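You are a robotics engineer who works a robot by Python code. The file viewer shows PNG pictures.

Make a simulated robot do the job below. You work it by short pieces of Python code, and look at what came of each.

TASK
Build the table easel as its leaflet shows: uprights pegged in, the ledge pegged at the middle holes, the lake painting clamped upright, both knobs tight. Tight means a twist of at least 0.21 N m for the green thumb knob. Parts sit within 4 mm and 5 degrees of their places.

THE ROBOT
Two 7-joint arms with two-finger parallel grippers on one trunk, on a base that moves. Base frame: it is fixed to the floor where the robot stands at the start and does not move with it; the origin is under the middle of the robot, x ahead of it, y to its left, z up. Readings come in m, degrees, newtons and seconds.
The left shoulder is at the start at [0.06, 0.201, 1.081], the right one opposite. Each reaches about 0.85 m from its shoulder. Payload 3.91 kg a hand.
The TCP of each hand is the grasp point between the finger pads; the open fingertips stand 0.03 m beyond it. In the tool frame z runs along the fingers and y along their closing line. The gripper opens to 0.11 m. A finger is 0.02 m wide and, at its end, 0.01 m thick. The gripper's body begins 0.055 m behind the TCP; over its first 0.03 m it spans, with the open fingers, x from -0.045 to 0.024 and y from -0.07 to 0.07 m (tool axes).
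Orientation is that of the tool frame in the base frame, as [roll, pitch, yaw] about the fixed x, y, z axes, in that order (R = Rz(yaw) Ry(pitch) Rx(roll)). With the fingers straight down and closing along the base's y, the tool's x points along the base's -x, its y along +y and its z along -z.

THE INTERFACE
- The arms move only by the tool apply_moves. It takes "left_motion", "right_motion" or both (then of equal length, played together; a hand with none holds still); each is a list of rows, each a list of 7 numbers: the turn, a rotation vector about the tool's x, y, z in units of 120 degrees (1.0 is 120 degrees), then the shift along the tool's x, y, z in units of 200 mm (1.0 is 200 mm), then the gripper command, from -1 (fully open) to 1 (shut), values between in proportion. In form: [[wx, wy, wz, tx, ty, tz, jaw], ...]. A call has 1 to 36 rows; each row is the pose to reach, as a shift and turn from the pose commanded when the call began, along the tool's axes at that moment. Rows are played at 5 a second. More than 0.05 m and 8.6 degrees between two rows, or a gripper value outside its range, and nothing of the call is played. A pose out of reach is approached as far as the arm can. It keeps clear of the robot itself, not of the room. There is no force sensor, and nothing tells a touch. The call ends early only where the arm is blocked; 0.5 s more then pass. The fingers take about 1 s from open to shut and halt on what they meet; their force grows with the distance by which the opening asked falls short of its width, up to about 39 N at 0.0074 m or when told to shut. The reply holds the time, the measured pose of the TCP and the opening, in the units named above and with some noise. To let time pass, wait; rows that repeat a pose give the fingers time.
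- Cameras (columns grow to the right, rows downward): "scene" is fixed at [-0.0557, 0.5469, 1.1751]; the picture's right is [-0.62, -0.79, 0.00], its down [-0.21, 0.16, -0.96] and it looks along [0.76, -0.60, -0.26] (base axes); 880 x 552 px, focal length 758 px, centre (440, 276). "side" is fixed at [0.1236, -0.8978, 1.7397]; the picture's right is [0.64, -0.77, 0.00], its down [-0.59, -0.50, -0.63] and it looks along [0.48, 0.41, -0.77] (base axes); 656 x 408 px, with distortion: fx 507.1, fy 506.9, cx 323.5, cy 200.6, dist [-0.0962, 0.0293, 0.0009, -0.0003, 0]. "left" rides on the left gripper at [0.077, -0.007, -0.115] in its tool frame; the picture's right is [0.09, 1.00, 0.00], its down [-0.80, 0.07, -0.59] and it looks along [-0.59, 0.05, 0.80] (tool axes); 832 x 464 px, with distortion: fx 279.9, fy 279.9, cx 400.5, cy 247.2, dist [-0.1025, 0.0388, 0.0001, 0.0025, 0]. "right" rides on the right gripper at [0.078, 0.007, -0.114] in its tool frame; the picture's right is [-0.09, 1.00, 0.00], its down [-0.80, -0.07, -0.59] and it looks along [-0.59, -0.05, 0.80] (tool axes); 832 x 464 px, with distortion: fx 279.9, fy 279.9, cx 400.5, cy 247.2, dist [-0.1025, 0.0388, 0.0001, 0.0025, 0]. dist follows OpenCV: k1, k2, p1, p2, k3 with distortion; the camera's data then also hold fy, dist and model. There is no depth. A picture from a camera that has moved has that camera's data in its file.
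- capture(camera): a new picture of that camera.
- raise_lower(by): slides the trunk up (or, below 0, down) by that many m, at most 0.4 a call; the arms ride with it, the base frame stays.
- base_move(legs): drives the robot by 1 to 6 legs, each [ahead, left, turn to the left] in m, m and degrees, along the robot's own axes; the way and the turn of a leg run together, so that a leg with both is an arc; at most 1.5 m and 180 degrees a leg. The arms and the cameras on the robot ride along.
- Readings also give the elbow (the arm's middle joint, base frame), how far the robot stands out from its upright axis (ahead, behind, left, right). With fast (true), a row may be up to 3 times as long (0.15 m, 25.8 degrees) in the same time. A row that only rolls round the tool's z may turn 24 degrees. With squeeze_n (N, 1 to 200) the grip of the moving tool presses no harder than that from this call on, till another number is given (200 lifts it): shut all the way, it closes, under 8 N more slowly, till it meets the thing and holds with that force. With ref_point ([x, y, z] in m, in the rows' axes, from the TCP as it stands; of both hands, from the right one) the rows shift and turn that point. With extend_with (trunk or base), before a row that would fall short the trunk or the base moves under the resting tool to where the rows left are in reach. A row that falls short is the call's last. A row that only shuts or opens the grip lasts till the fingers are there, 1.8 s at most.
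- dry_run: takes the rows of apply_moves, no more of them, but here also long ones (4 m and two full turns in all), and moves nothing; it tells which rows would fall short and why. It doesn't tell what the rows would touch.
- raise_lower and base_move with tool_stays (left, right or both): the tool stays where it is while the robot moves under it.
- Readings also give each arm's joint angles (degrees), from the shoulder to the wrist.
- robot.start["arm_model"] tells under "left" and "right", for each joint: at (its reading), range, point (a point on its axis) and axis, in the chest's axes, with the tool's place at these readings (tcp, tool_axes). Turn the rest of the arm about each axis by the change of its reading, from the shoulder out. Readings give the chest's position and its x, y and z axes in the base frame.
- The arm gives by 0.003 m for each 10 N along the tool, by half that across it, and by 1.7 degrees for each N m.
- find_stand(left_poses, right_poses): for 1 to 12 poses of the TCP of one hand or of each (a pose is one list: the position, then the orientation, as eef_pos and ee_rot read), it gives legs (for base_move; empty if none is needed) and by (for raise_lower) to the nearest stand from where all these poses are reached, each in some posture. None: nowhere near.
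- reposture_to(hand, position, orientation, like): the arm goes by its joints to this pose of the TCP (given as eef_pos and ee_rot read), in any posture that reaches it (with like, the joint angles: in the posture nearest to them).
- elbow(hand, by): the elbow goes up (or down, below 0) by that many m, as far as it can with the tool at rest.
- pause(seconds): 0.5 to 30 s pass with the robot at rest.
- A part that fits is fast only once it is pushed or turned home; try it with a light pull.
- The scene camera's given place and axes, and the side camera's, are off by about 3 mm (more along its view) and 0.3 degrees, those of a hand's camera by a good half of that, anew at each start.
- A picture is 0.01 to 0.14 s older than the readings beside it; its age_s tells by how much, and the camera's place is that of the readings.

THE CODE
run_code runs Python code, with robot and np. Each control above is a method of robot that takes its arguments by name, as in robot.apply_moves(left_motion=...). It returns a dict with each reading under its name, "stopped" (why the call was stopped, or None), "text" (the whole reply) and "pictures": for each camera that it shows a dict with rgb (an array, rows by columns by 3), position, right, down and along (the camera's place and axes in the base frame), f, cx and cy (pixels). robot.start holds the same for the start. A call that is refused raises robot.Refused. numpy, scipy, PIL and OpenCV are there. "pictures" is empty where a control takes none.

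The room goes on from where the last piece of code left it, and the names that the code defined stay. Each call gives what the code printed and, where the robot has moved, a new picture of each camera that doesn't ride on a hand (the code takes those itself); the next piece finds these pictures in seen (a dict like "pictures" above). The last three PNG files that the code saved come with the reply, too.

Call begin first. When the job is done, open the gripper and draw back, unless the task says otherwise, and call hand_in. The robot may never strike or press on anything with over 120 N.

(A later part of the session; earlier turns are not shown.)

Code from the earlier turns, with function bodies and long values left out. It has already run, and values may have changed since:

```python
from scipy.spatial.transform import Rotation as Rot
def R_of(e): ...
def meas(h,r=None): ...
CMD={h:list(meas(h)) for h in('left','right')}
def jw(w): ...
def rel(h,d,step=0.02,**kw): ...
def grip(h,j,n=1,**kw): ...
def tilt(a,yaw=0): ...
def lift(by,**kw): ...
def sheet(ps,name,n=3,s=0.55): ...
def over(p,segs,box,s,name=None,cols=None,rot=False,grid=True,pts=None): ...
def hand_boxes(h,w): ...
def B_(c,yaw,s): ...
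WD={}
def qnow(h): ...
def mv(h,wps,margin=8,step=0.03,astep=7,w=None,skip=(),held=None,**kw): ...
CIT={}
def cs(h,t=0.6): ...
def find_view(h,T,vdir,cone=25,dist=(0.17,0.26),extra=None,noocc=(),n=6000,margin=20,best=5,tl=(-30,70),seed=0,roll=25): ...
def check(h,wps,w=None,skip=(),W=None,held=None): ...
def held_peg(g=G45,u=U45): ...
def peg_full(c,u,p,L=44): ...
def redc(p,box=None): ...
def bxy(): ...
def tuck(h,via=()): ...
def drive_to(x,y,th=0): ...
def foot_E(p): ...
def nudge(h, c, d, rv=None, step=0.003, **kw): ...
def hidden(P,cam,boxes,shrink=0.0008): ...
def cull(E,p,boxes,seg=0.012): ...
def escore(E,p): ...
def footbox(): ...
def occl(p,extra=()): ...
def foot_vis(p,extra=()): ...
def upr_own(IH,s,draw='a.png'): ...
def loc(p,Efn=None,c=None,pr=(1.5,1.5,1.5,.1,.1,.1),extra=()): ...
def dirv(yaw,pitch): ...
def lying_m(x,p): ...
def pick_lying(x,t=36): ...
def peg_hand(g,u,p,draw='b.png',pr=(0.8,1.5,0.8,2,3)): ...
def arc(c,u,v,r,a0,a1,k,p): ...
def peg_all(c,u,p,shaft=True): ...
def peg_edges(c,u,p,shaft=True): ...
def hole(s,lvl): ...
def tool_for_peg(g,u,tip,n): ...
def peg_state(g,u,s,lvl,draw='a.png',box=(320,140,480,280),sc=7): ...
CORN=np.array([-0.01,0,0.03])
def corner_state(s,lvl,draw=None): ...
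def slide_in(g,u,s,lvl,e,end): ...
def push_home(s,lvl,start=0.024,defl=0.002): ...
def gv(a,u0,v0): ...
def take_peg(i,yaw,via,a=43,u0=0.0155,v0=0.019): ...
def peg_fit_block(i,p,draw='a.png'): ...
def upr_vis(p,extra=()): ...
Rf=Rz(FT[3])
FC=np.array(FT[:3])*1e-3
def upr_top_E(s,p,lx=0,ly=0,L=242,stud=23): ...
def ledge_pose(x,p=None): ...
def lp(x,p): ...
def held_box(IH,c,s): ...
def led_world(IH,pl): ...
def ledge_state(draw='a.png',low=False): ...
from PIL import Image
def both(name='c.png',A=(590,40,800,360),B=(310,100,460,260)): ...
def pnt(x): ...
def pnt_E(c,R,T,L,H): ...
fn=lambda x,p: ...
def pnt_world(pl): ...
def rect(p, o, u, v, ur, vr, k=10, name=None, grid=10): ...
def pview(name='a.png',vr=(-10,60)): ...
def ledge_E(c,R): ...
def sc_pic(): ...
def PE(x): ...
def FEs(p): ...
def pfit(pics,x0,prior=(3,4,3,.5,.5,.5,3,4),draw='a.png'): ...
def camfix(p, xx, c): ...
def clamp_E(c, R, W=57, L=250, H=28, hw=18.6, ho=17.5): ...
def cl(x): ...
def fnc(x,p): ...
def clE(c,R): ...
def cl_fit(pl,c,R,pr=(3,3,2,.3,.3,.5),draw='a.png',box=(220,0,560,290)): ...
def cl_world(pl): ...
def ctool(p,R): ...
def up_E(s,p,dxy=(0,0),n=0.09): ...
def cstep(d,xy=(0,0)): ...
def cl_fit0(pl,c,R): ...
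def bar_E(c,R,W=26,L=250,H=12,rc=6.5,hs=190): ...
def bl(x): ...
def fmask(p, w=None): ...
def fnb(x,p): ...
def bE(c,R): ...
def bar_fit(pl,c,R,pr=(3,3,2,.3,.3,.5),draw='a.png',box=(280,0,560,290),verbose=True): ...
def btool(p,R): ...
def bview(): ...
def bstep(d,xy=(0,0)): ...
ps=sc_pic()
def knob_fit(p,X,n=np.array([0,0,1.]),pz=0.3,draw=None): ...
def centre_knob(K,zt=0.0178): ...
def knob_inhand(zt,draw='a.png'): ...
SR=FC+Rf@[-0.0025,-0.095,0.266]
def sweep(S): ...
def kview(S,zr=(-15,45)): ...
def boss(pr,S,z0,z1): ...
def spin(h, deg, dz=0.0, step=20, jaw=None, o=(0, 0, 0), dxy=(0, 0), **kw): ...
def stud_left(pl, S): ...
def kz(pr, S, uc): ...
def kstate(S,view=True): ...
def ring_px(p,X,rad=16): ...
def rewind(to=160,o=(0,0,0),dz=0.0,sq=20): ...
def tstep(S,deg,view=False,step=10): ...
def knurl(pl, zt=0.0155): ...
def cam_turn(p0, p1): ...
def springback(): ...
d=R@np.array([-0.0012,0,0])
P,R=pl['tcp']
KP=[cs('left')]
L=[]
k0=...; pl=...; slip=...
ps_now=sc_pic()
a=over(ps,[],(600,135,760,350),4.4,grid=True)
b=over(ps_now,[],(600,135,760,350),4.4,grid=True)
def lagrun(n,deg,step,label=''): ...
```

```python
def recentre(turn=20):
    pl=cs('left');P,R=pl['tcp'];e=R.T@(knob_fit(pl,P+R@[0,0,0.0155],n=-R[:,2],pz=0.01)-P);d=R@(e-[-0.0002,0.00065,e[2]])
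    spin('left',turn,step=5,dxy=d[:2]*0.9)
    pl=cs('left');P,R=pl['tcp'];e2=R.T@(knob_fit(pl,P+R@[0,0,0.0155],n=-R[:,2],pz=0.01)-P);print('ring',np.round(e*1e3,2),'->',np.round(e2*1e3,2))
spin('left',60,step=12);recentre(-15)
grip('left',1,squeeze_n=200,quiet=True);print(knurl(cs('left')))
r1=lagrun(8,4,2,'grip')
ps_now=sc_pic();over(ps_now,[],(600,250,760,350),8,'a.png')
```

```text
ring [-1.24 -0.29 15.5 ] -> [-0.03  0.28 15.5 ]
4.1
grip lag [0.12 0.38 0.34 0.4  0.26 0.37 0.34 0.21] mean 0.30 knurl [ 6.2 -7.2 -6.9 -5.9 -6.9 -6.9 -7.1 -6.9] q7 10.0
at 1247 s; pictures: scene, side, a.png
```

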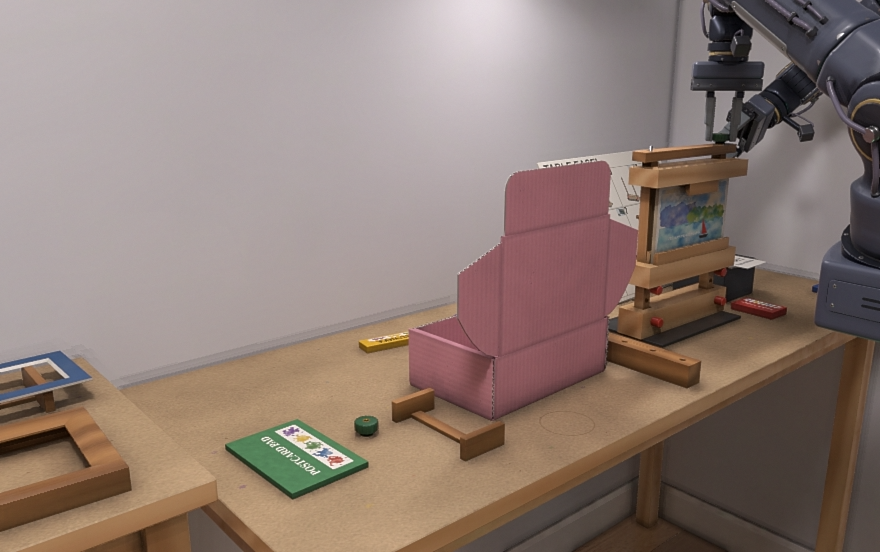

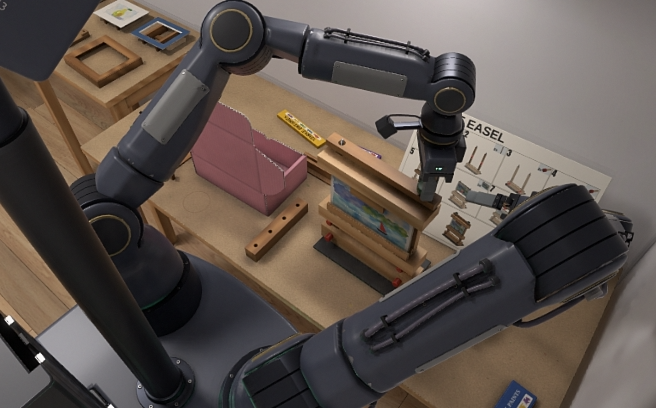

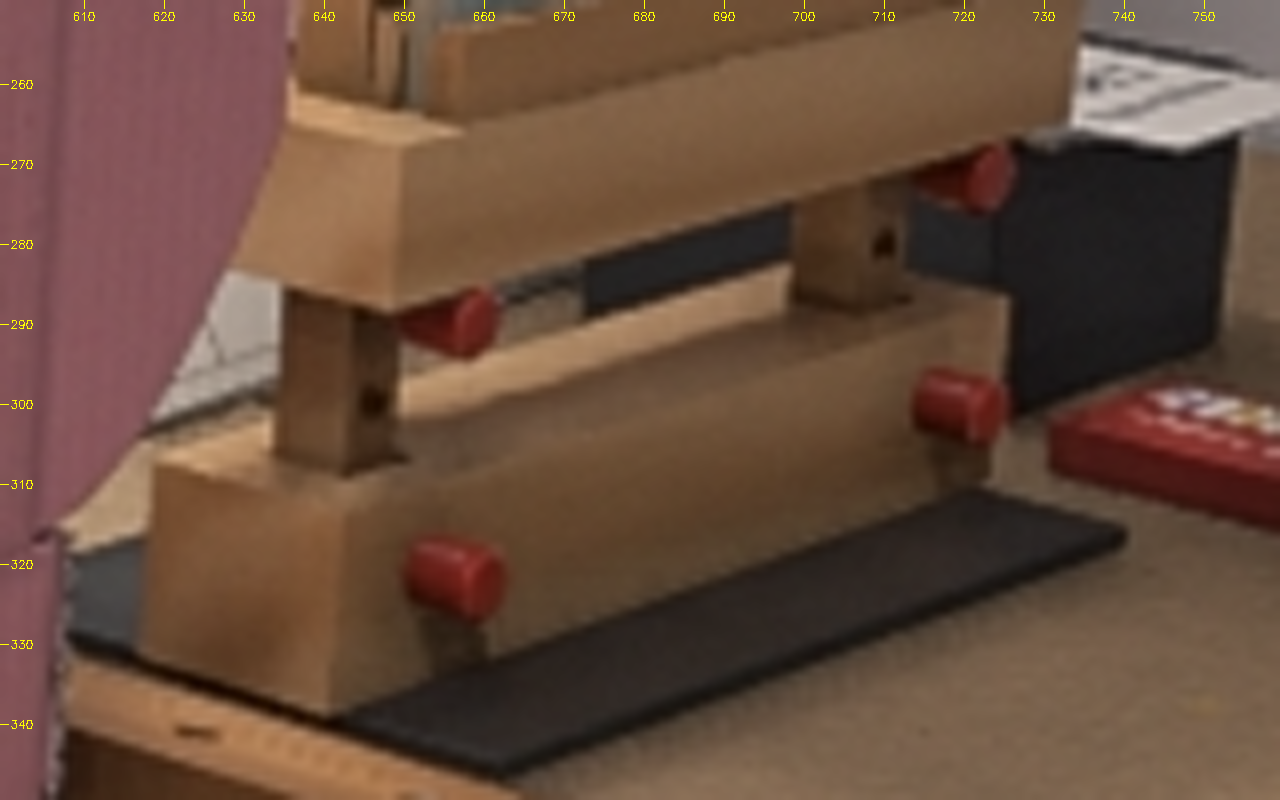

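```python
r2=lagrun(6,4,2,'grip')
pl,pr=kview(SR,(-15,30))
```

```text
grip lag [0.16 0.31 0.37 0.36 0.43 0.47] mean 0.35 knurl [-7.  -7.5 -7.7 -6.7 -6.8 -7.3] q7 -12.1
u [ 0.99 -0.12  0.  ]
at 1256 s; pictures: scene, side, a.png
```

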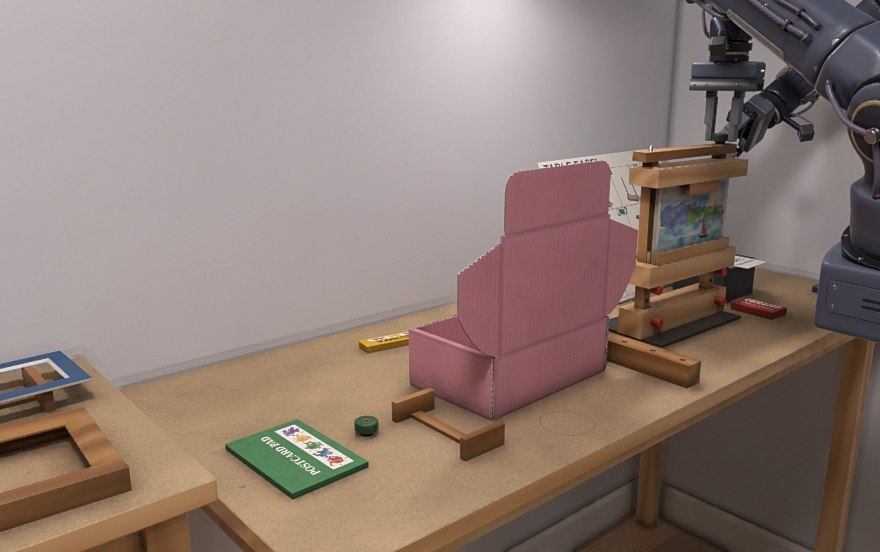

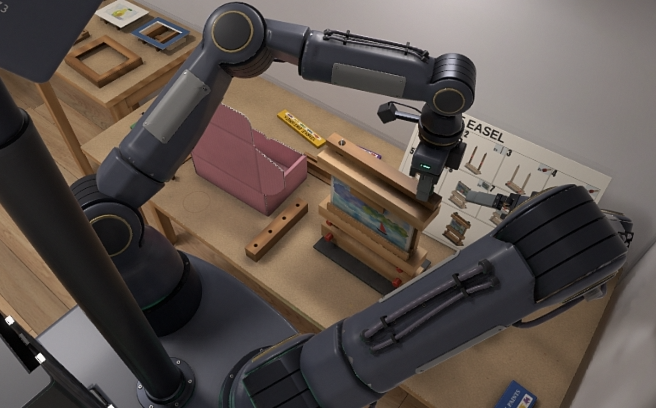

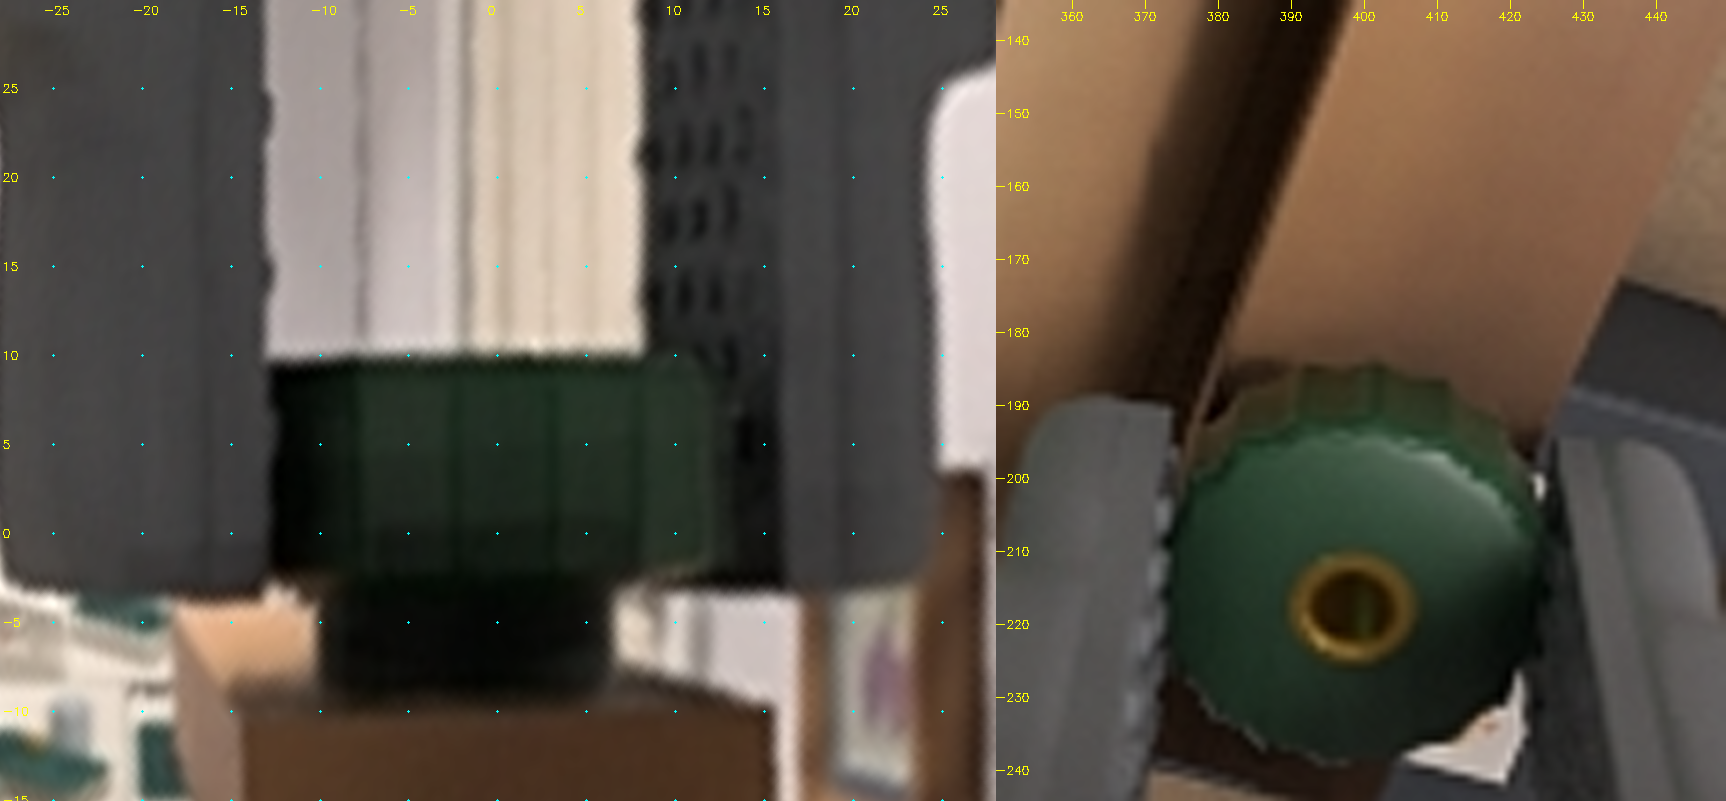

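```python
r3=lagrun(8,4,2,'grip')
if r3[-3:,:2].mean()<0.6: r4=lagrun(8,4,2,'grip')
pl,pr=kview(SR,(-15,30))
```

```text
grip lag [0.61 0.44 0.39 0.56 0.31 0.49 0.33 0.24] mean 0.42 knurl [-8.1 -8.2 -9.  -7.8 -8.3 -9.6  9.4  7.1] q7 -43.4
grip lag [0.55 0.46 0.39 0.35 0.28 0.41 0.31 0.74] mean 0.44 knurl [ 5.3  2.3 -1.6 -4.4 -9.1  5.9  3.6  1.9] q7 -73.6
u [ 0.99 -0.12  0.  ]
at 1278 s; pictures: scene, side, a.png
```

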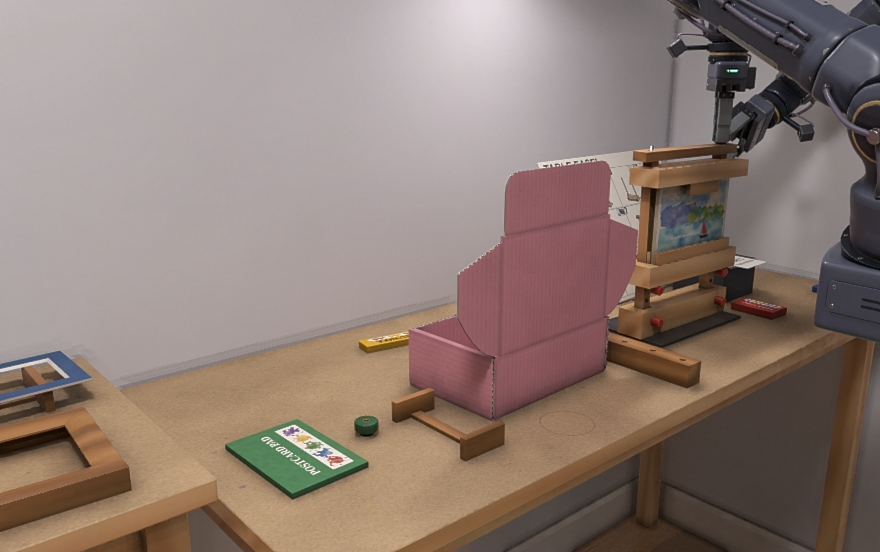

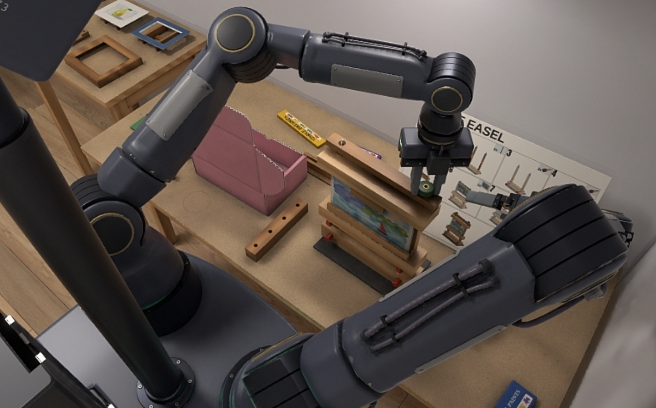

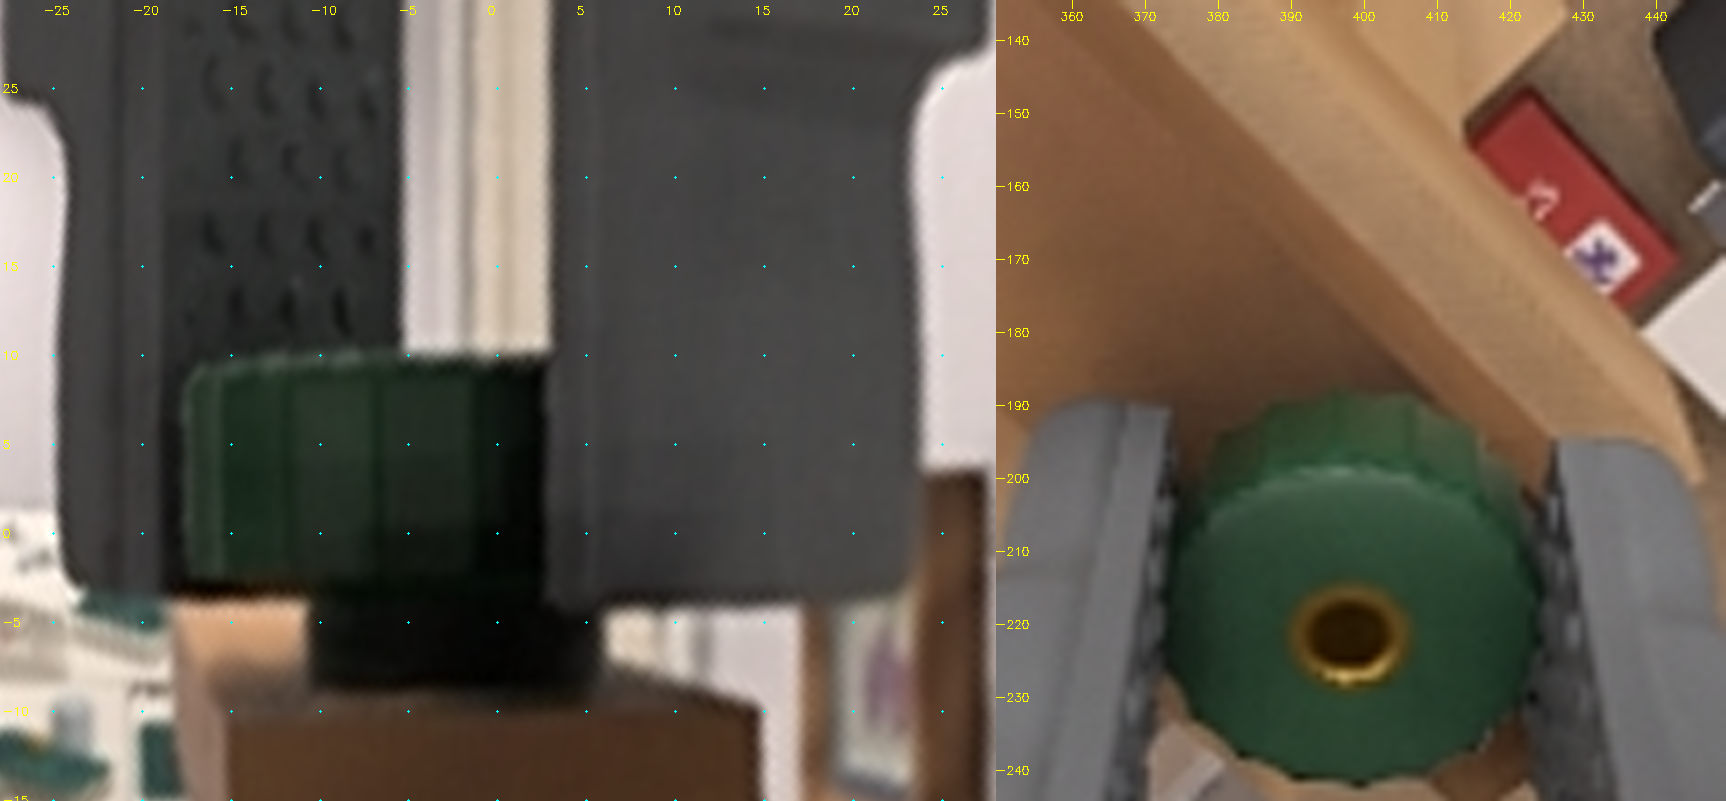

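```python
grip('left',jw(0.044),quiet=True)
spin('left',120,step=15);recentre(-15)
grip('left',1,squeeze_n=200,quiet=True);print(knurl(cs('left')))
r5=lagrun(8,3,1.5,'grip')
grip('left',jw(0.046),quiet=True)
spin('left',30,step=10);spin('left',-6,step=3)
b2=lagrun(8,3,1.5,'open')
print('twist N m',(r5[2:,:2].mean()-b2[:,:2].mean())/1.7)
```

```text
ring [-0.67  0.03 15.5 ] -> [ 0.59 -0.43 15.5 ]
6.7
grip lag [0.47 0.41 0.29 0.57 0.92 0.94 0.99 0.92] mean 0.69 knurl [ 4.2  0.2 -2.3 -4.9 -7.  -9.5  6.6  3.7] q7 3.9
open lag [ 0.18 -0.13 -0.11 -0.    0.01  0.11 -0.05  0.27] mean 0.04 knurl [ 3.5  1.1 -3.2 -5.2 -8.6  8.9  5.9  3.3] q7 3.4
twist N m 0.43293491903685033
at 1308 s; pictures: scene, side
```

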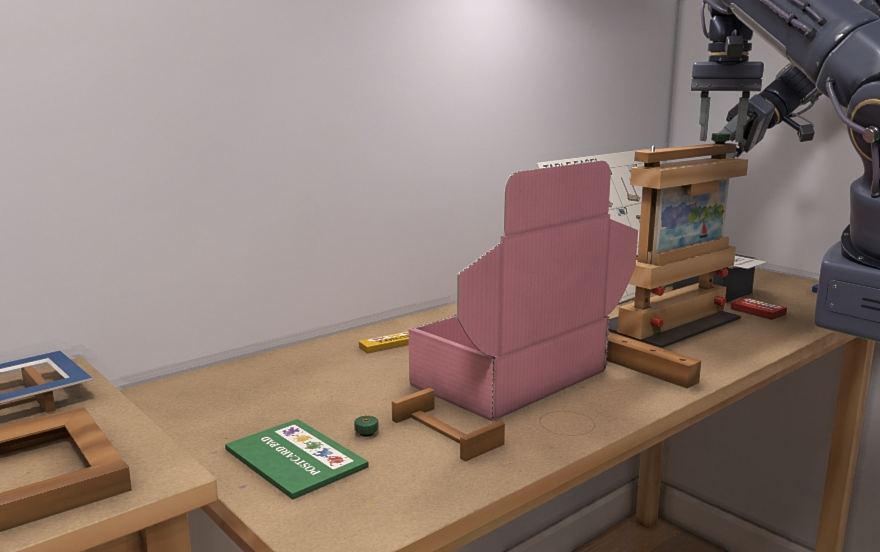

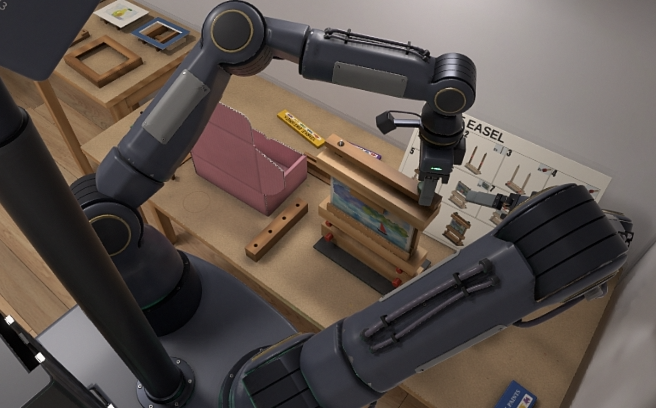

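```python
rel('left',(0,0,0.04),0.008,quiet=True)
WD['knobR']=B_(SR+[0,0,0.001],0,(0.032,0.032,0.022))
mv('left',[((0.68,-0.62,1.16),tilt(0,-89.3))],margin=15);pl=cs('left')
mv('left',[((0.66,-0.54,1.16),tilt(0,-89.3))],margin=15);pl2=cs('left')
sheet([pl,pl2],'a.png',n=2,s=1.0)
for k in ['pL1','pR1','pL0','pR0','foot','plate','ledge','tubes','pegblock']: print(k,np.round(WD[k][0],4),WD[k][2])
ps_now=sc_pic();over(ps_now,[],(600,130,760,350),4.4,'b.png')
```

```text
check left [(29.9, 'knobR'), (43.7, 'uR'), (49.8, 'topbar')] ikerr 0.0001 lim 20 q [-16.  55.  49.  63. -50.  95. -28.]
left pos [ 0.681  -0.6196  1.1606] rot [180.0, -0.2, 90.5] w 0.0463 q [-16.6, 54.5, 48.1, 63.2, -48.7, 94.5, -29.3] | err mm [1.  0.4 0.6] deg [ 0.2  0.  -0.2]
check left [(66.8, 'knobR'), (79.5, 'topbar'), (81.5, 'uR'), (86.9, 'uL')] ikerr 0.0 lim 22 q [ -4.  44.  51.  79. -45.  90. -31.]
left pos [ 0.6621 -0.5387  1.161 ] rot [180.0, -0.1, 90.6] w 0.0463 q [-3.5, 44.0, 51.7, 78.9, -45.6, 90.6, -31.0] | err mm [2.1 1.3 1. ] deg [ 0.1  0.  -0.1]
pL1 [ 0.6908 -0.4726  0.8305] [0.06  0.016 0.016]
pR1 [ 0.6931 -0.6626  0.8305] [0.06  0.016 0.016]
pL0 [ 0.6538 -0.4731  0.7745] [0.016 0.016 0.016]
pR0 [ 0.6561 -0.6631  0.7745] [0.016 0.016 0.016]
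foot [ 0.687  -0.5672  0.771 ] [0.048 0.25  0.045]
plate [ 0.6955 -0.5672  0.745 ] [0.139 0.24  0.007]
ledge [ 0.6785 -0.5678  0.8635] [0.051 0.25  0.052]
tubes [ 0.635 -0.755  0.75 ] [0.09  0.055 0.018]
pegblock [ 0.6024 -0.3572  0.759 ] [0.19  0.032 0.034]
at 1313 s; pictures: scene, side, a.png, b.png
```

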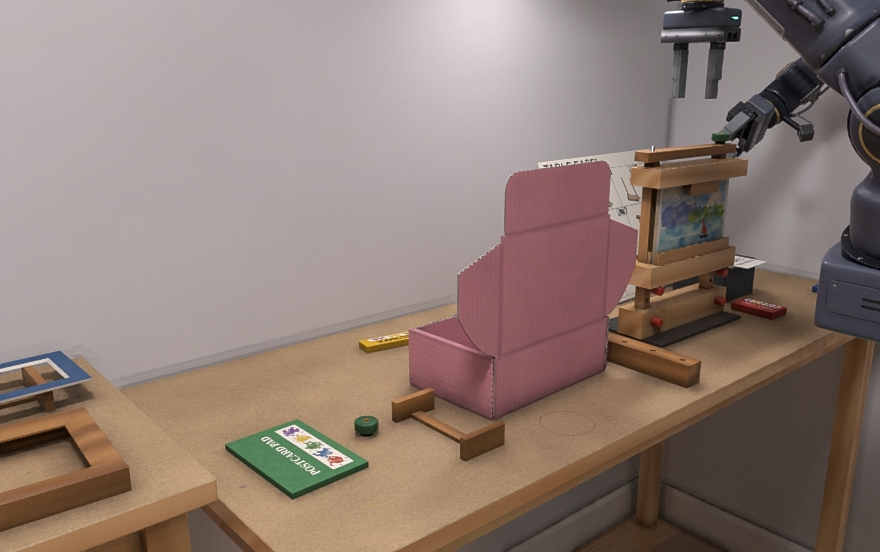

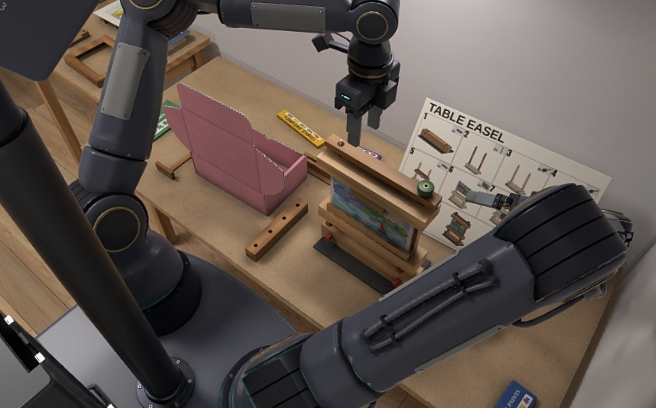

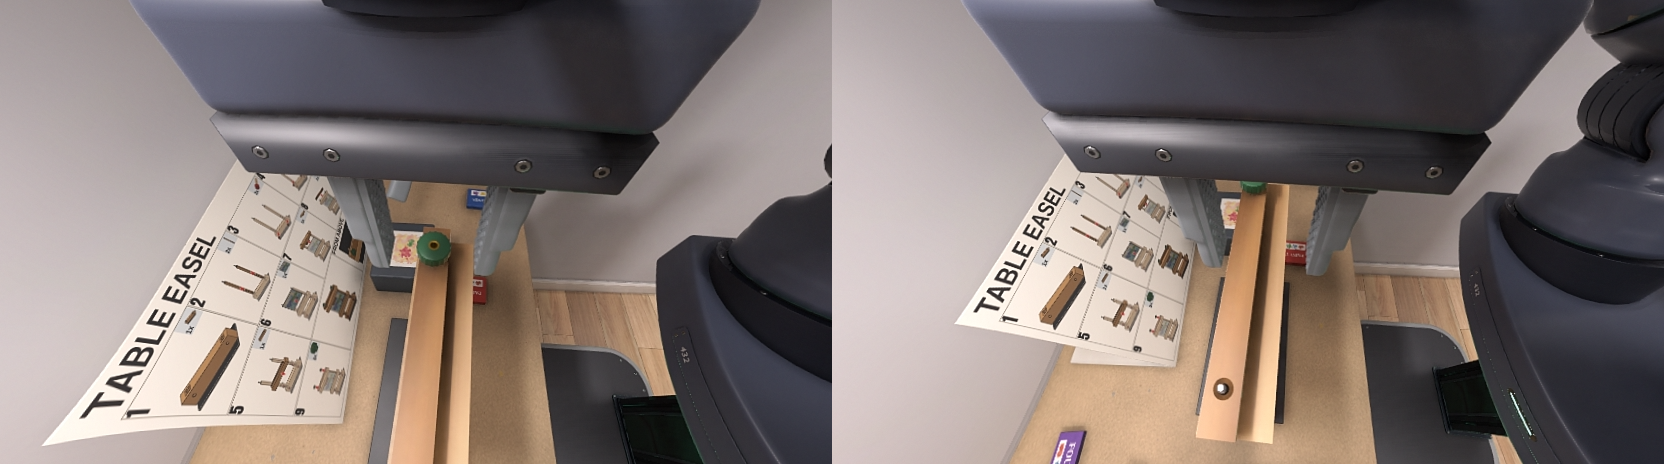

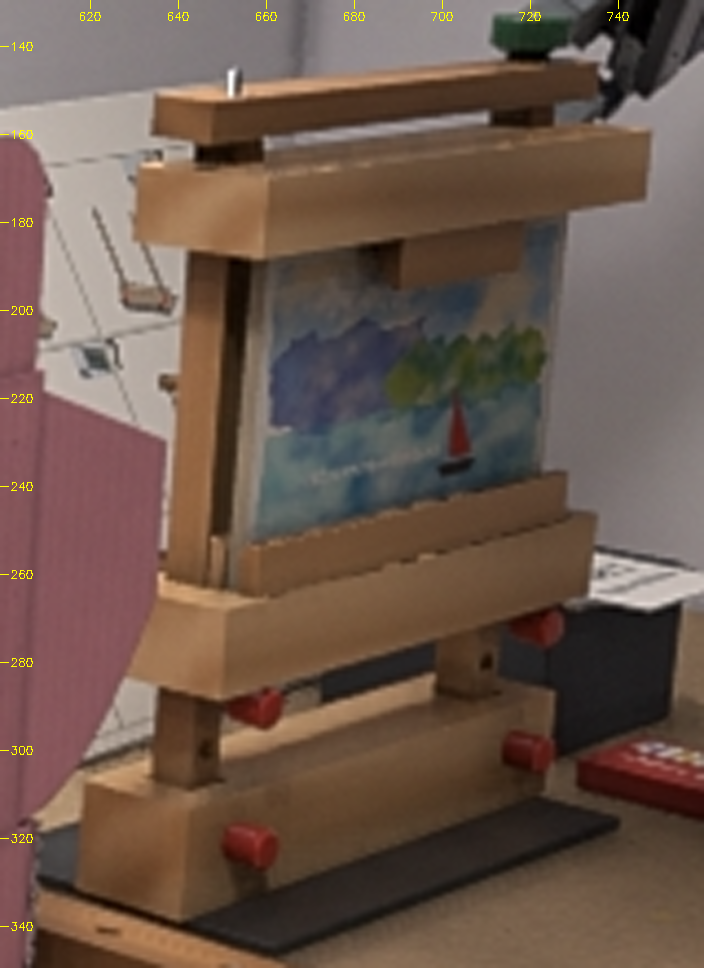

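```python
mv('right',[((0.62,-0.86,1.09),R_of([158,18,-175]))],margin=20)
tuck('right');tuck('left',via=[((0.58,-0.42,1.17),tilt(0,-60))])
drive_to(0.03,-0.44);lift(-0.10)
print(CORN,qnow('right'),CMD['right'][0])
AT=64;Rp=tilt(AT,0.7)
def ptool(s,xf,dz=-0.0015):
    c=FC+Rf@[xf,s*0.095,0.038+dz];return c-Rp@CORN,Rp
for s in(-1,1): print(ptool(s,-0.06)[0])
wp=[((0.45,-0.68,0.97),tilt(25,0)),((0.54,-0.665,0.87),tilt(55,0)),ptool(-1,-0.06),ptool(-1,-0.025),ptool(-1,-0.06),ptool(1,-0.06),ptool(1,-0.025)]
for n in range(1,8): check('right',wp[:n],w=0.0,skip=('pR1','pL1'))
```

```text
check right [(38.0, 'topbar'), (42.5, 'clamp'), (50.8, 'knobR'), (90.4, 'wallr/arm')] ikerr 0.0 lim 46 q [  4.  10. -22. 106.  17.  54. -46.]
right pos [ 0.6204 -0.8597  1.0908] rot [157.5, 18.0, -175.4] w 0.1102 q [5.1, 9.5, -21.3, 106.4, 17.0, 54.4, -45.4] | err mm [0.4 0.3 0.8] deg [ 0.47  0.04 -0.25]
check right [(102.5, 'wallr/arm'), (119.6, 'clamp'), (119.6, 'topbar'), (143.8, 'wallr')] ikerr 0.0 lim 28 q [ -4. -16.  -9. 124. -24.  72.   3.]
right pos [ 0.4668 -0.8484  1.1306] rot [-179.8, 0.1, 179.9] w 0.1102 q [-3.4, -15.8, -8.0, 124.0, -23.7, 71.4, 3.4] | err mm [ 1.5 -1.9  0.6] deg [-0.2 -0.1 -0.1]
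check left [(76.5, 'uL'), (80.5, 'topbar'), (93.9, 'lid'), (104.5, 'clamp')] ikerr 0.0 lim 25 q [ 44. -18.  29. 124. -11.  67. -11.]
left pos [ 0.4672 -0.2451  1.1302] rot [180.0, 0.0, 179.7] w 0.0463 q [44.3, -17.9, 29.8, 123.9, -11.5, 66.9, -11.4] | err mm [1.9 1.4 0.2] deg [ 0.  -0.  -0.3]
None [0.0376, -0.4374, -0.2] [0.314, 0.287, 0.354, 0.384] [0.0394, -0.438, 1.1313]
None [0.0371, -0.4389, 1.0308] [-0.475, 0.115]
[-0.01  0.    0.03] [ -3.4 -15.7  -8.1 123.9 -23.6  71.4   3.2] [ 0.3013 -0.7417  1.0313]
[ 0.5968 -0.6638  0.8332]
[ 0.5945 -0.4738  0.8332]
check right [(184.4, 'clamp'), (191.3, 'ledge'), (193.1, 'paint'), (205.6, 'table')] ikerr 0.0 lim 26 q [ -6.   6.  -5. 125. -40.  29.  29.]
check right [(83.7, 'ledge'), (94.9, 'paint'), (102.6, 'table'), (166.1, 'clamp')] ikerr 0.0206 lim 1 q [  22.   38.   17.  129. -163.   45.  140.]
check right [(27.4, 'ledge'), (40.5, 'pR0'), (48.1, 'foot'), (59.8, 'paint')] ikerr 0.0657 lim 1 q [  45.   62.   41.  118. -163.   56.  117.]
check right [(4.0, 'ledge'), (16.0, 'uR'), (20.1, 'foot'), (33.3, 'pR0')] ikerr 0.0657 lim 1 q [  49.   70.   52.  111. -163.   52.  103.]
check right [(4.0, 'ledge'), (16.0, 'uR'), (20.1, 'foot'), (33.3, 'pR0')] ikerr 0.0657 lim 1 q [  57.   76.   58.  118. -163.   57.   94.]
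check right [(4.0, 'ledge'), (16.0, 'uR'), (20.1, 'foot'), (33.3, 'pR0')] ikerr 0.0657 lim 1 q [  17.   79.   45.  110. -161.   78.  114.]
check right [(4.0, 'ledge'), (16.0, 'uL'), (16.0, 'uR'), (20.0, 'foot')] ikerr 0.0657 lim 1 q [  17.   79.   45.  104. -160.   73.  111.]
at 1324 s; pictures: scene, side
```

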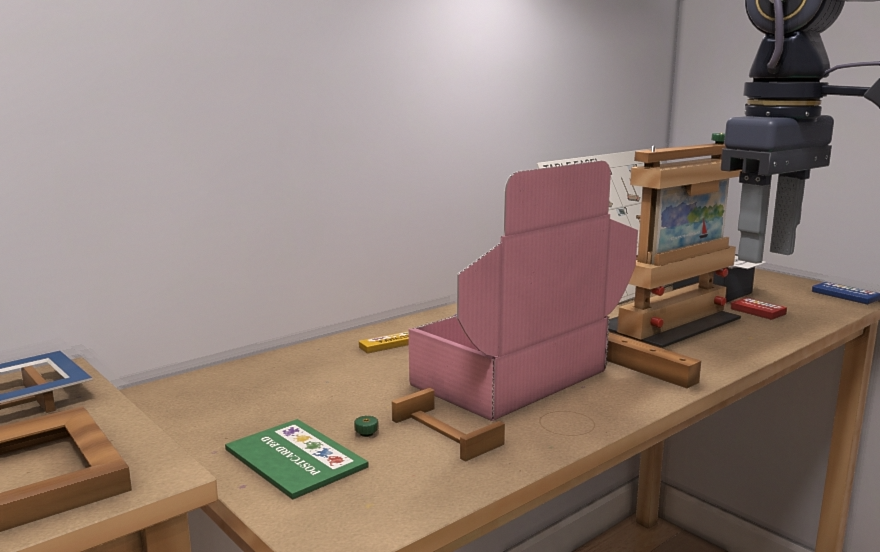

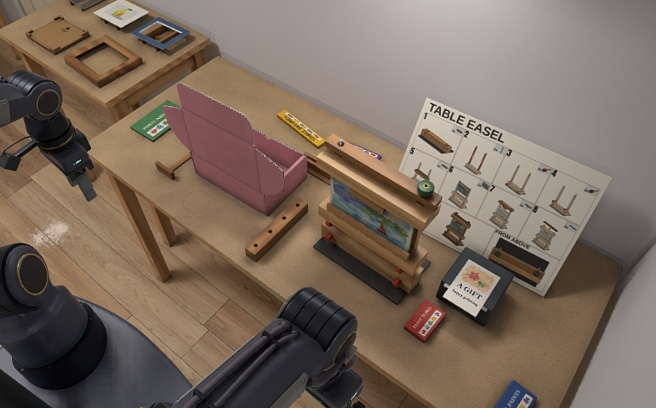

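```python
PR1=FC+Rf@[-0.025,-0.095,0.038];PL1=FC+Rf@[-0.025,0.095,0.038]
P_,R_=ptool(-1,-0.045);ex={'lh%d'%i:(P_+R_@c,R_@r,s) for i,(c,r,s) in enumerate(hand_boxes('left',0))};ex['lw']=B_((0.40,-0.62,0.95),0,(0.2,0.22,0.2))
T=[PR1,PR1+[-0.03,0,0],PR1+[0.06,0,0],PR1+[0,0,-0.06],PL1]
V=find_view('right',T,(0.12,1,-0.15),cone=12,dist=(0.2,0.32),extra=ex,noocc=('ledge','uR','uL','pR1','pL1','pR0','pL0','foot','plate','lh0','lh1','lh2','lh3'),n=8000,margin=22,tl=(0,90),roll=45,best=6)
for v in V: print(np.round(v[0]+v[1]@CIT['right'][0],3),check('right',[((0.48,-0.82,1.0),tilt(0,30)),v]))
```

```text
125 [ 0.7283 -0.8166  0.8936] [-136.   56. -104.] [  53.   63.   48.   68.   16.   22. -117.] (32.9, 'gift') 0.283 [ 0.17  0.97 -0.2 ]
131 [ 0.7315 -0.8292  0.8774] [-164.   57. -123.] [  37.   60.   16.   53.   35.   46. -109.] (27.5, 'gift') 0.301 [ 0.14  0.97 -0.19]
132 [ 0.6792 -0.81    0.9047] [-160.   54. -116.] [  36.   48.   10.   70.   44.   44. -120.] (52.5, 'ledge') 0.306 [ 0.29  0.91 -0.29]
133 [ 0.6991 -0.7902  0.9116] [-136.   59.  -78.] [  31.   58.   -0.   54.   57.   68. -139.] (22.8, 'lw/arm') 0.295 [ 0.1   0.97 -0.24]
134 [ 0.7388 -0.8163  0.9085] [-146.   61. -101.] [  36.   60.   14.   51.   46.   52. -124.] (26.1, 'lw/arm') 0.3 [ 0.07  0.97 -0.23]
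134 [ 0.7256 -0.8463  0.8844] [-167.   49. -135.] [ 36.  55.  16.  58.  24.  36. -94.] (32.6, 'gift') 0.309 [ 0.19  0.94 -0.27]
check right [(32.9, 'gift'), (58.9, 'ledge'), (80.1, 'uR'), (84.8, 'paint')] ikerr 0.0 lim 30 q [  51.   61.   43.   68.   25.   23. -124.]
[ 0.621 -0.898  0.875] 32.9
check right [(27.5, 'gift'), (67.9, 'ledge'), (87.5, 'tubes'), (89.9, 'uR')] ikerr 0.0 lim 30 q [  40.   61.   23.   53.   27.   44. -106.]
[ 0.628 -0.917  0.875] 27.5
check right [(52.5, 'ledge'), (58.1, 'gift'), (76.4, 'paint'), (118.8, 'clamp')] ikerr 0.0 lim 30 q [  43.   50.   23.   70.   31.   40. -113.]
[ 0.581 -0.904  0.908] 52.5
check right [(41.9, 'ledge'), (55.0, 'gift'), (65.1, 'paint'), (85.4, 'uR')] ikerr 0.0 lim 30 q [  42.   60.   26.   54.   33.   60. -130.]
[ 0.638 -0.91   0.889] 41.9
check right [(54.4, 'gift'), (59.5, 'ledge'), (80.5, 'uR'), (82.9, 'paint')] ikerr 0.0 lim 30 q [  41.   62.   28.   51.   32.   48. -118.]
[ 0.648 -0.915  0.888] 54.4
check right [(32.6, 'gift'), (80.2, 'ledge'), (92.3, 'tubes'), (97.7, 'clamp')] ikerr 0.0 lim 30 q [ 37.  55.  18.  58.  22.  36. -92.]
[ 0.61  -0.917  0.901] 32.6
at 1324 s; pictures: none, as the robot has not moved
```

```python
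RV_p=(V[4][0]+[-0.005,-0.008,-0.005],V[4][1])
mv('right',[((0.48,-0.82,1.0),tilt(0,30)),RV_p],margin=25)
def pegview(name='a.png',ys=(-0.095,0.095)):
    pr=cs('right');ims=[rect(pr,FC+Rf@[0,y,0],Rf[:,0],[0,0,1],(-70,50),(-45,70),7,grid=5) for y in ys]
    Image.fromarray(np.hstack(ims)).save(name);return pr
pr=pegview()
wp=[((0.45,-0.35,0.99),tilt(20,0)),((0.53,-0.50,0.88),tilt(55,0)),ptool(1,-0.06),ptool(1,-0.025),ptool(1,-0.06),ptool(-1,-0.06),ptool(-1,-0.025)]
for n in range(1,8): check('left',wp[:n],w=0.0,skip=('pR1','pL1'))
```

```text
check right [(49.4, 'gift'), (66.6, 'ledge'), (86.7, 'wallr/arm'), (87.6, 'uR')] ikerr 0.0 lim 30 q [  42.   62.   28.   51.   32.   49. -119.]
right pos [ 0.7345 -0.8263  0.9023] rot [-145.9, 60.6, -100.8] w 0.1102 q [43.0, 61.9, 28.9, 51.2, 30.8, 49.0, -118.7] | err mm [ 0.7 -2.  -1.2] deg [-0.27  0.1   0.28]
check left [(148.9, 'lid'), (152.2, 'flap5'), (152.5, 'flap4'), (256.5, 'rightA0/arm')] ikerr 0.0 lim 27 q [ 14.  26.  53. 117. -60.  59.  70.]
check left [(91.7, 'ledge'), (102.3, 'paint'), (112.6, 'table'), (119.2, 'flap4')] ikerr 0.0 lim 27 q [ -18.   63.   29.  110. -125.   71.  129.]
check left [(27.3, 'ledge'), (40.5, 'pL0'), (47.8, 'foot'), (59.0, 'paint')] ikerr 0.0 lim 22 q [ -14.   71.   21.  102. -142.   71.  136.]
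check left [(4.0, 'ledge'), (16.0, 'uL'), (20.0, 'foot'), (33.3, 'pL0')] ikerr 0.0 lim 22 q [ -12.   72.   20.   96. -142.   65.  133.]
check left [(4.0, 'ledge'), (16.0, 'uL'), (20.0, 'foot'), (33.3, 'pL0')] ikerr 0.0 lim 22 q [ -14.   71.   21.  102. -142.   71.  136.]
check left [(4.0, 'ledge'), (16.0, 'uL'), (20.0, 'foot'), (33.3, 'pL0')] ikerr 0.0 lim 22 q [ -33.   89.   28.   67. -128.   71.  119.]
check left [(4.0, 'ledge'), (16.0, 'uL'), (16.0, 'uR'), (20.0, 'foot')] ikerr 0.0 lim 22 q [ -32.   91.   27.   60. -127.   66.  115.]
at 1328 s; pictures: scene, side, a.png
```

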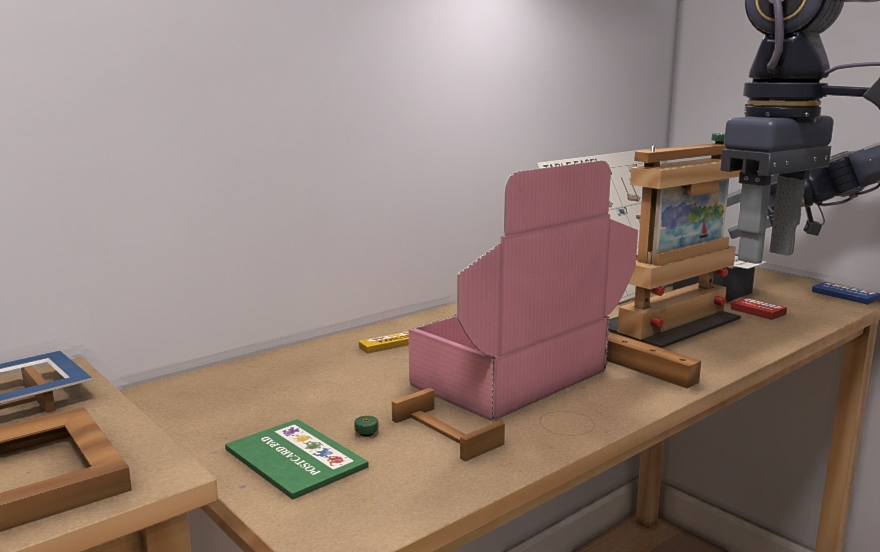

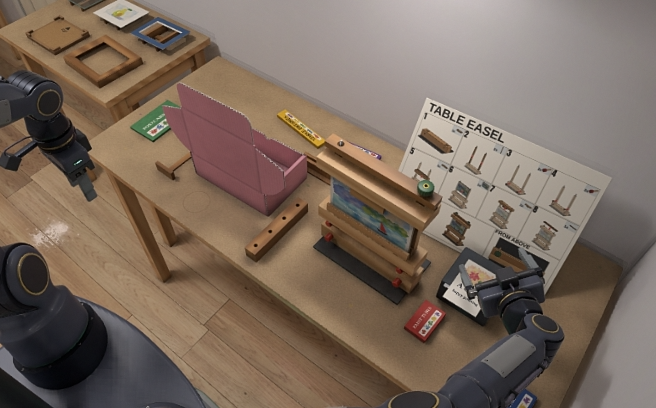

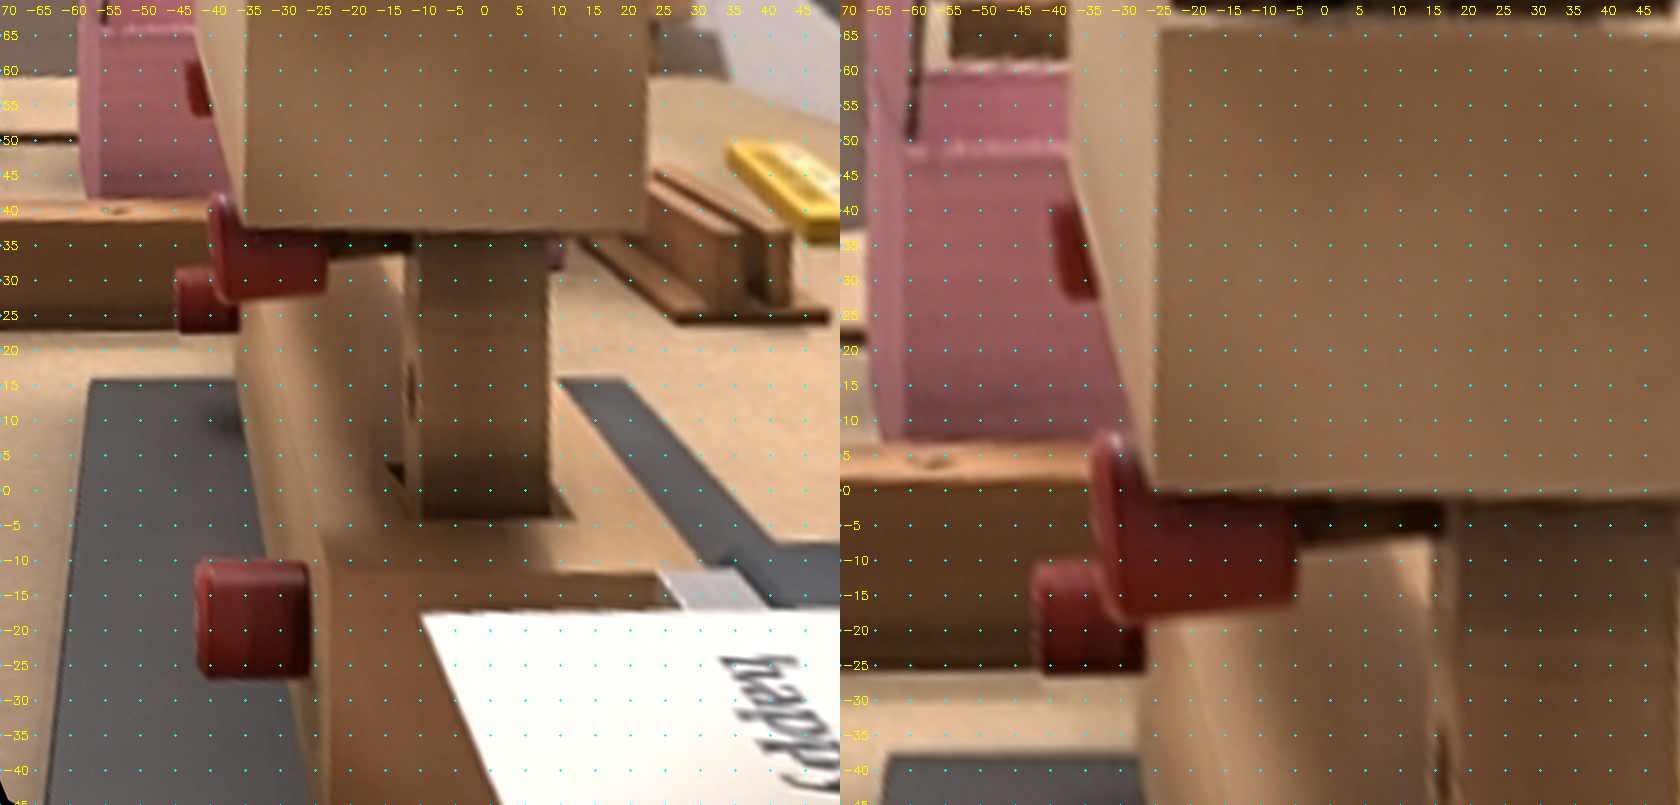

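```python
grip('left',1,squeeze_n=30,quiet=True)
def ptool(s,xf,dz=-0.003):
    c=FC+Rf@[xf,s*0.095,0.038+dz];return c-Rp@CORN,Rp
mv('left',[((0.45,-0.35,0.99),tilt(20,0)),((0.53,-0.52,0.88),tilt(55,0)),ptool(-1,-0.075),ptool(-1,-0.048)],margin=8,skip=('pR1','pL1'),step=0.02,astep=5)
def pegview2(s):
    pr=cs('right');pl=cs('left');a=rect(pr,FC+Rf@[0,s*0.095,0],Rf[:,0],[0,0,1],(-75,25),(-30,70),8,grid=5)
    b=rect(pl,FC+Rf@[-0.04,s*0.095,0],-Rf[:,1],[0,0,1],(-40,40),(-30,70),8,grid=5)
    Image.fromarray(np.hstack([a,b])).save('a.png');P,R=pl['tcp'];print('corner',np.round(Rf.T@(P+R@CORN-FC)*1e3,1));return pl,pr
pl,pr=pegview2(-1)
```

```text
check left [(17.2, 'ledge'), (31.8, 'pR0'), (36.6, 'foot'), (70.5, 'paint')] ikerr 0.0 lim 27 q [ -34.   89.   25.   64. -126.   68.  119.]
left pos [ 0.6087 -0.6625  0.8288] rot [179.9, 63.9, -179.3] w 0.0 q [-34.2, 88.8, 24.3, 65.2, -125.2, 67.9, 119.9] | err mm [-0.1  1.1 -2.9] deg [0.04 0.1  0.09]
corner [-45.3 -94.5  30.8]
at 1339 s; pictures: scene, side, a.png
```

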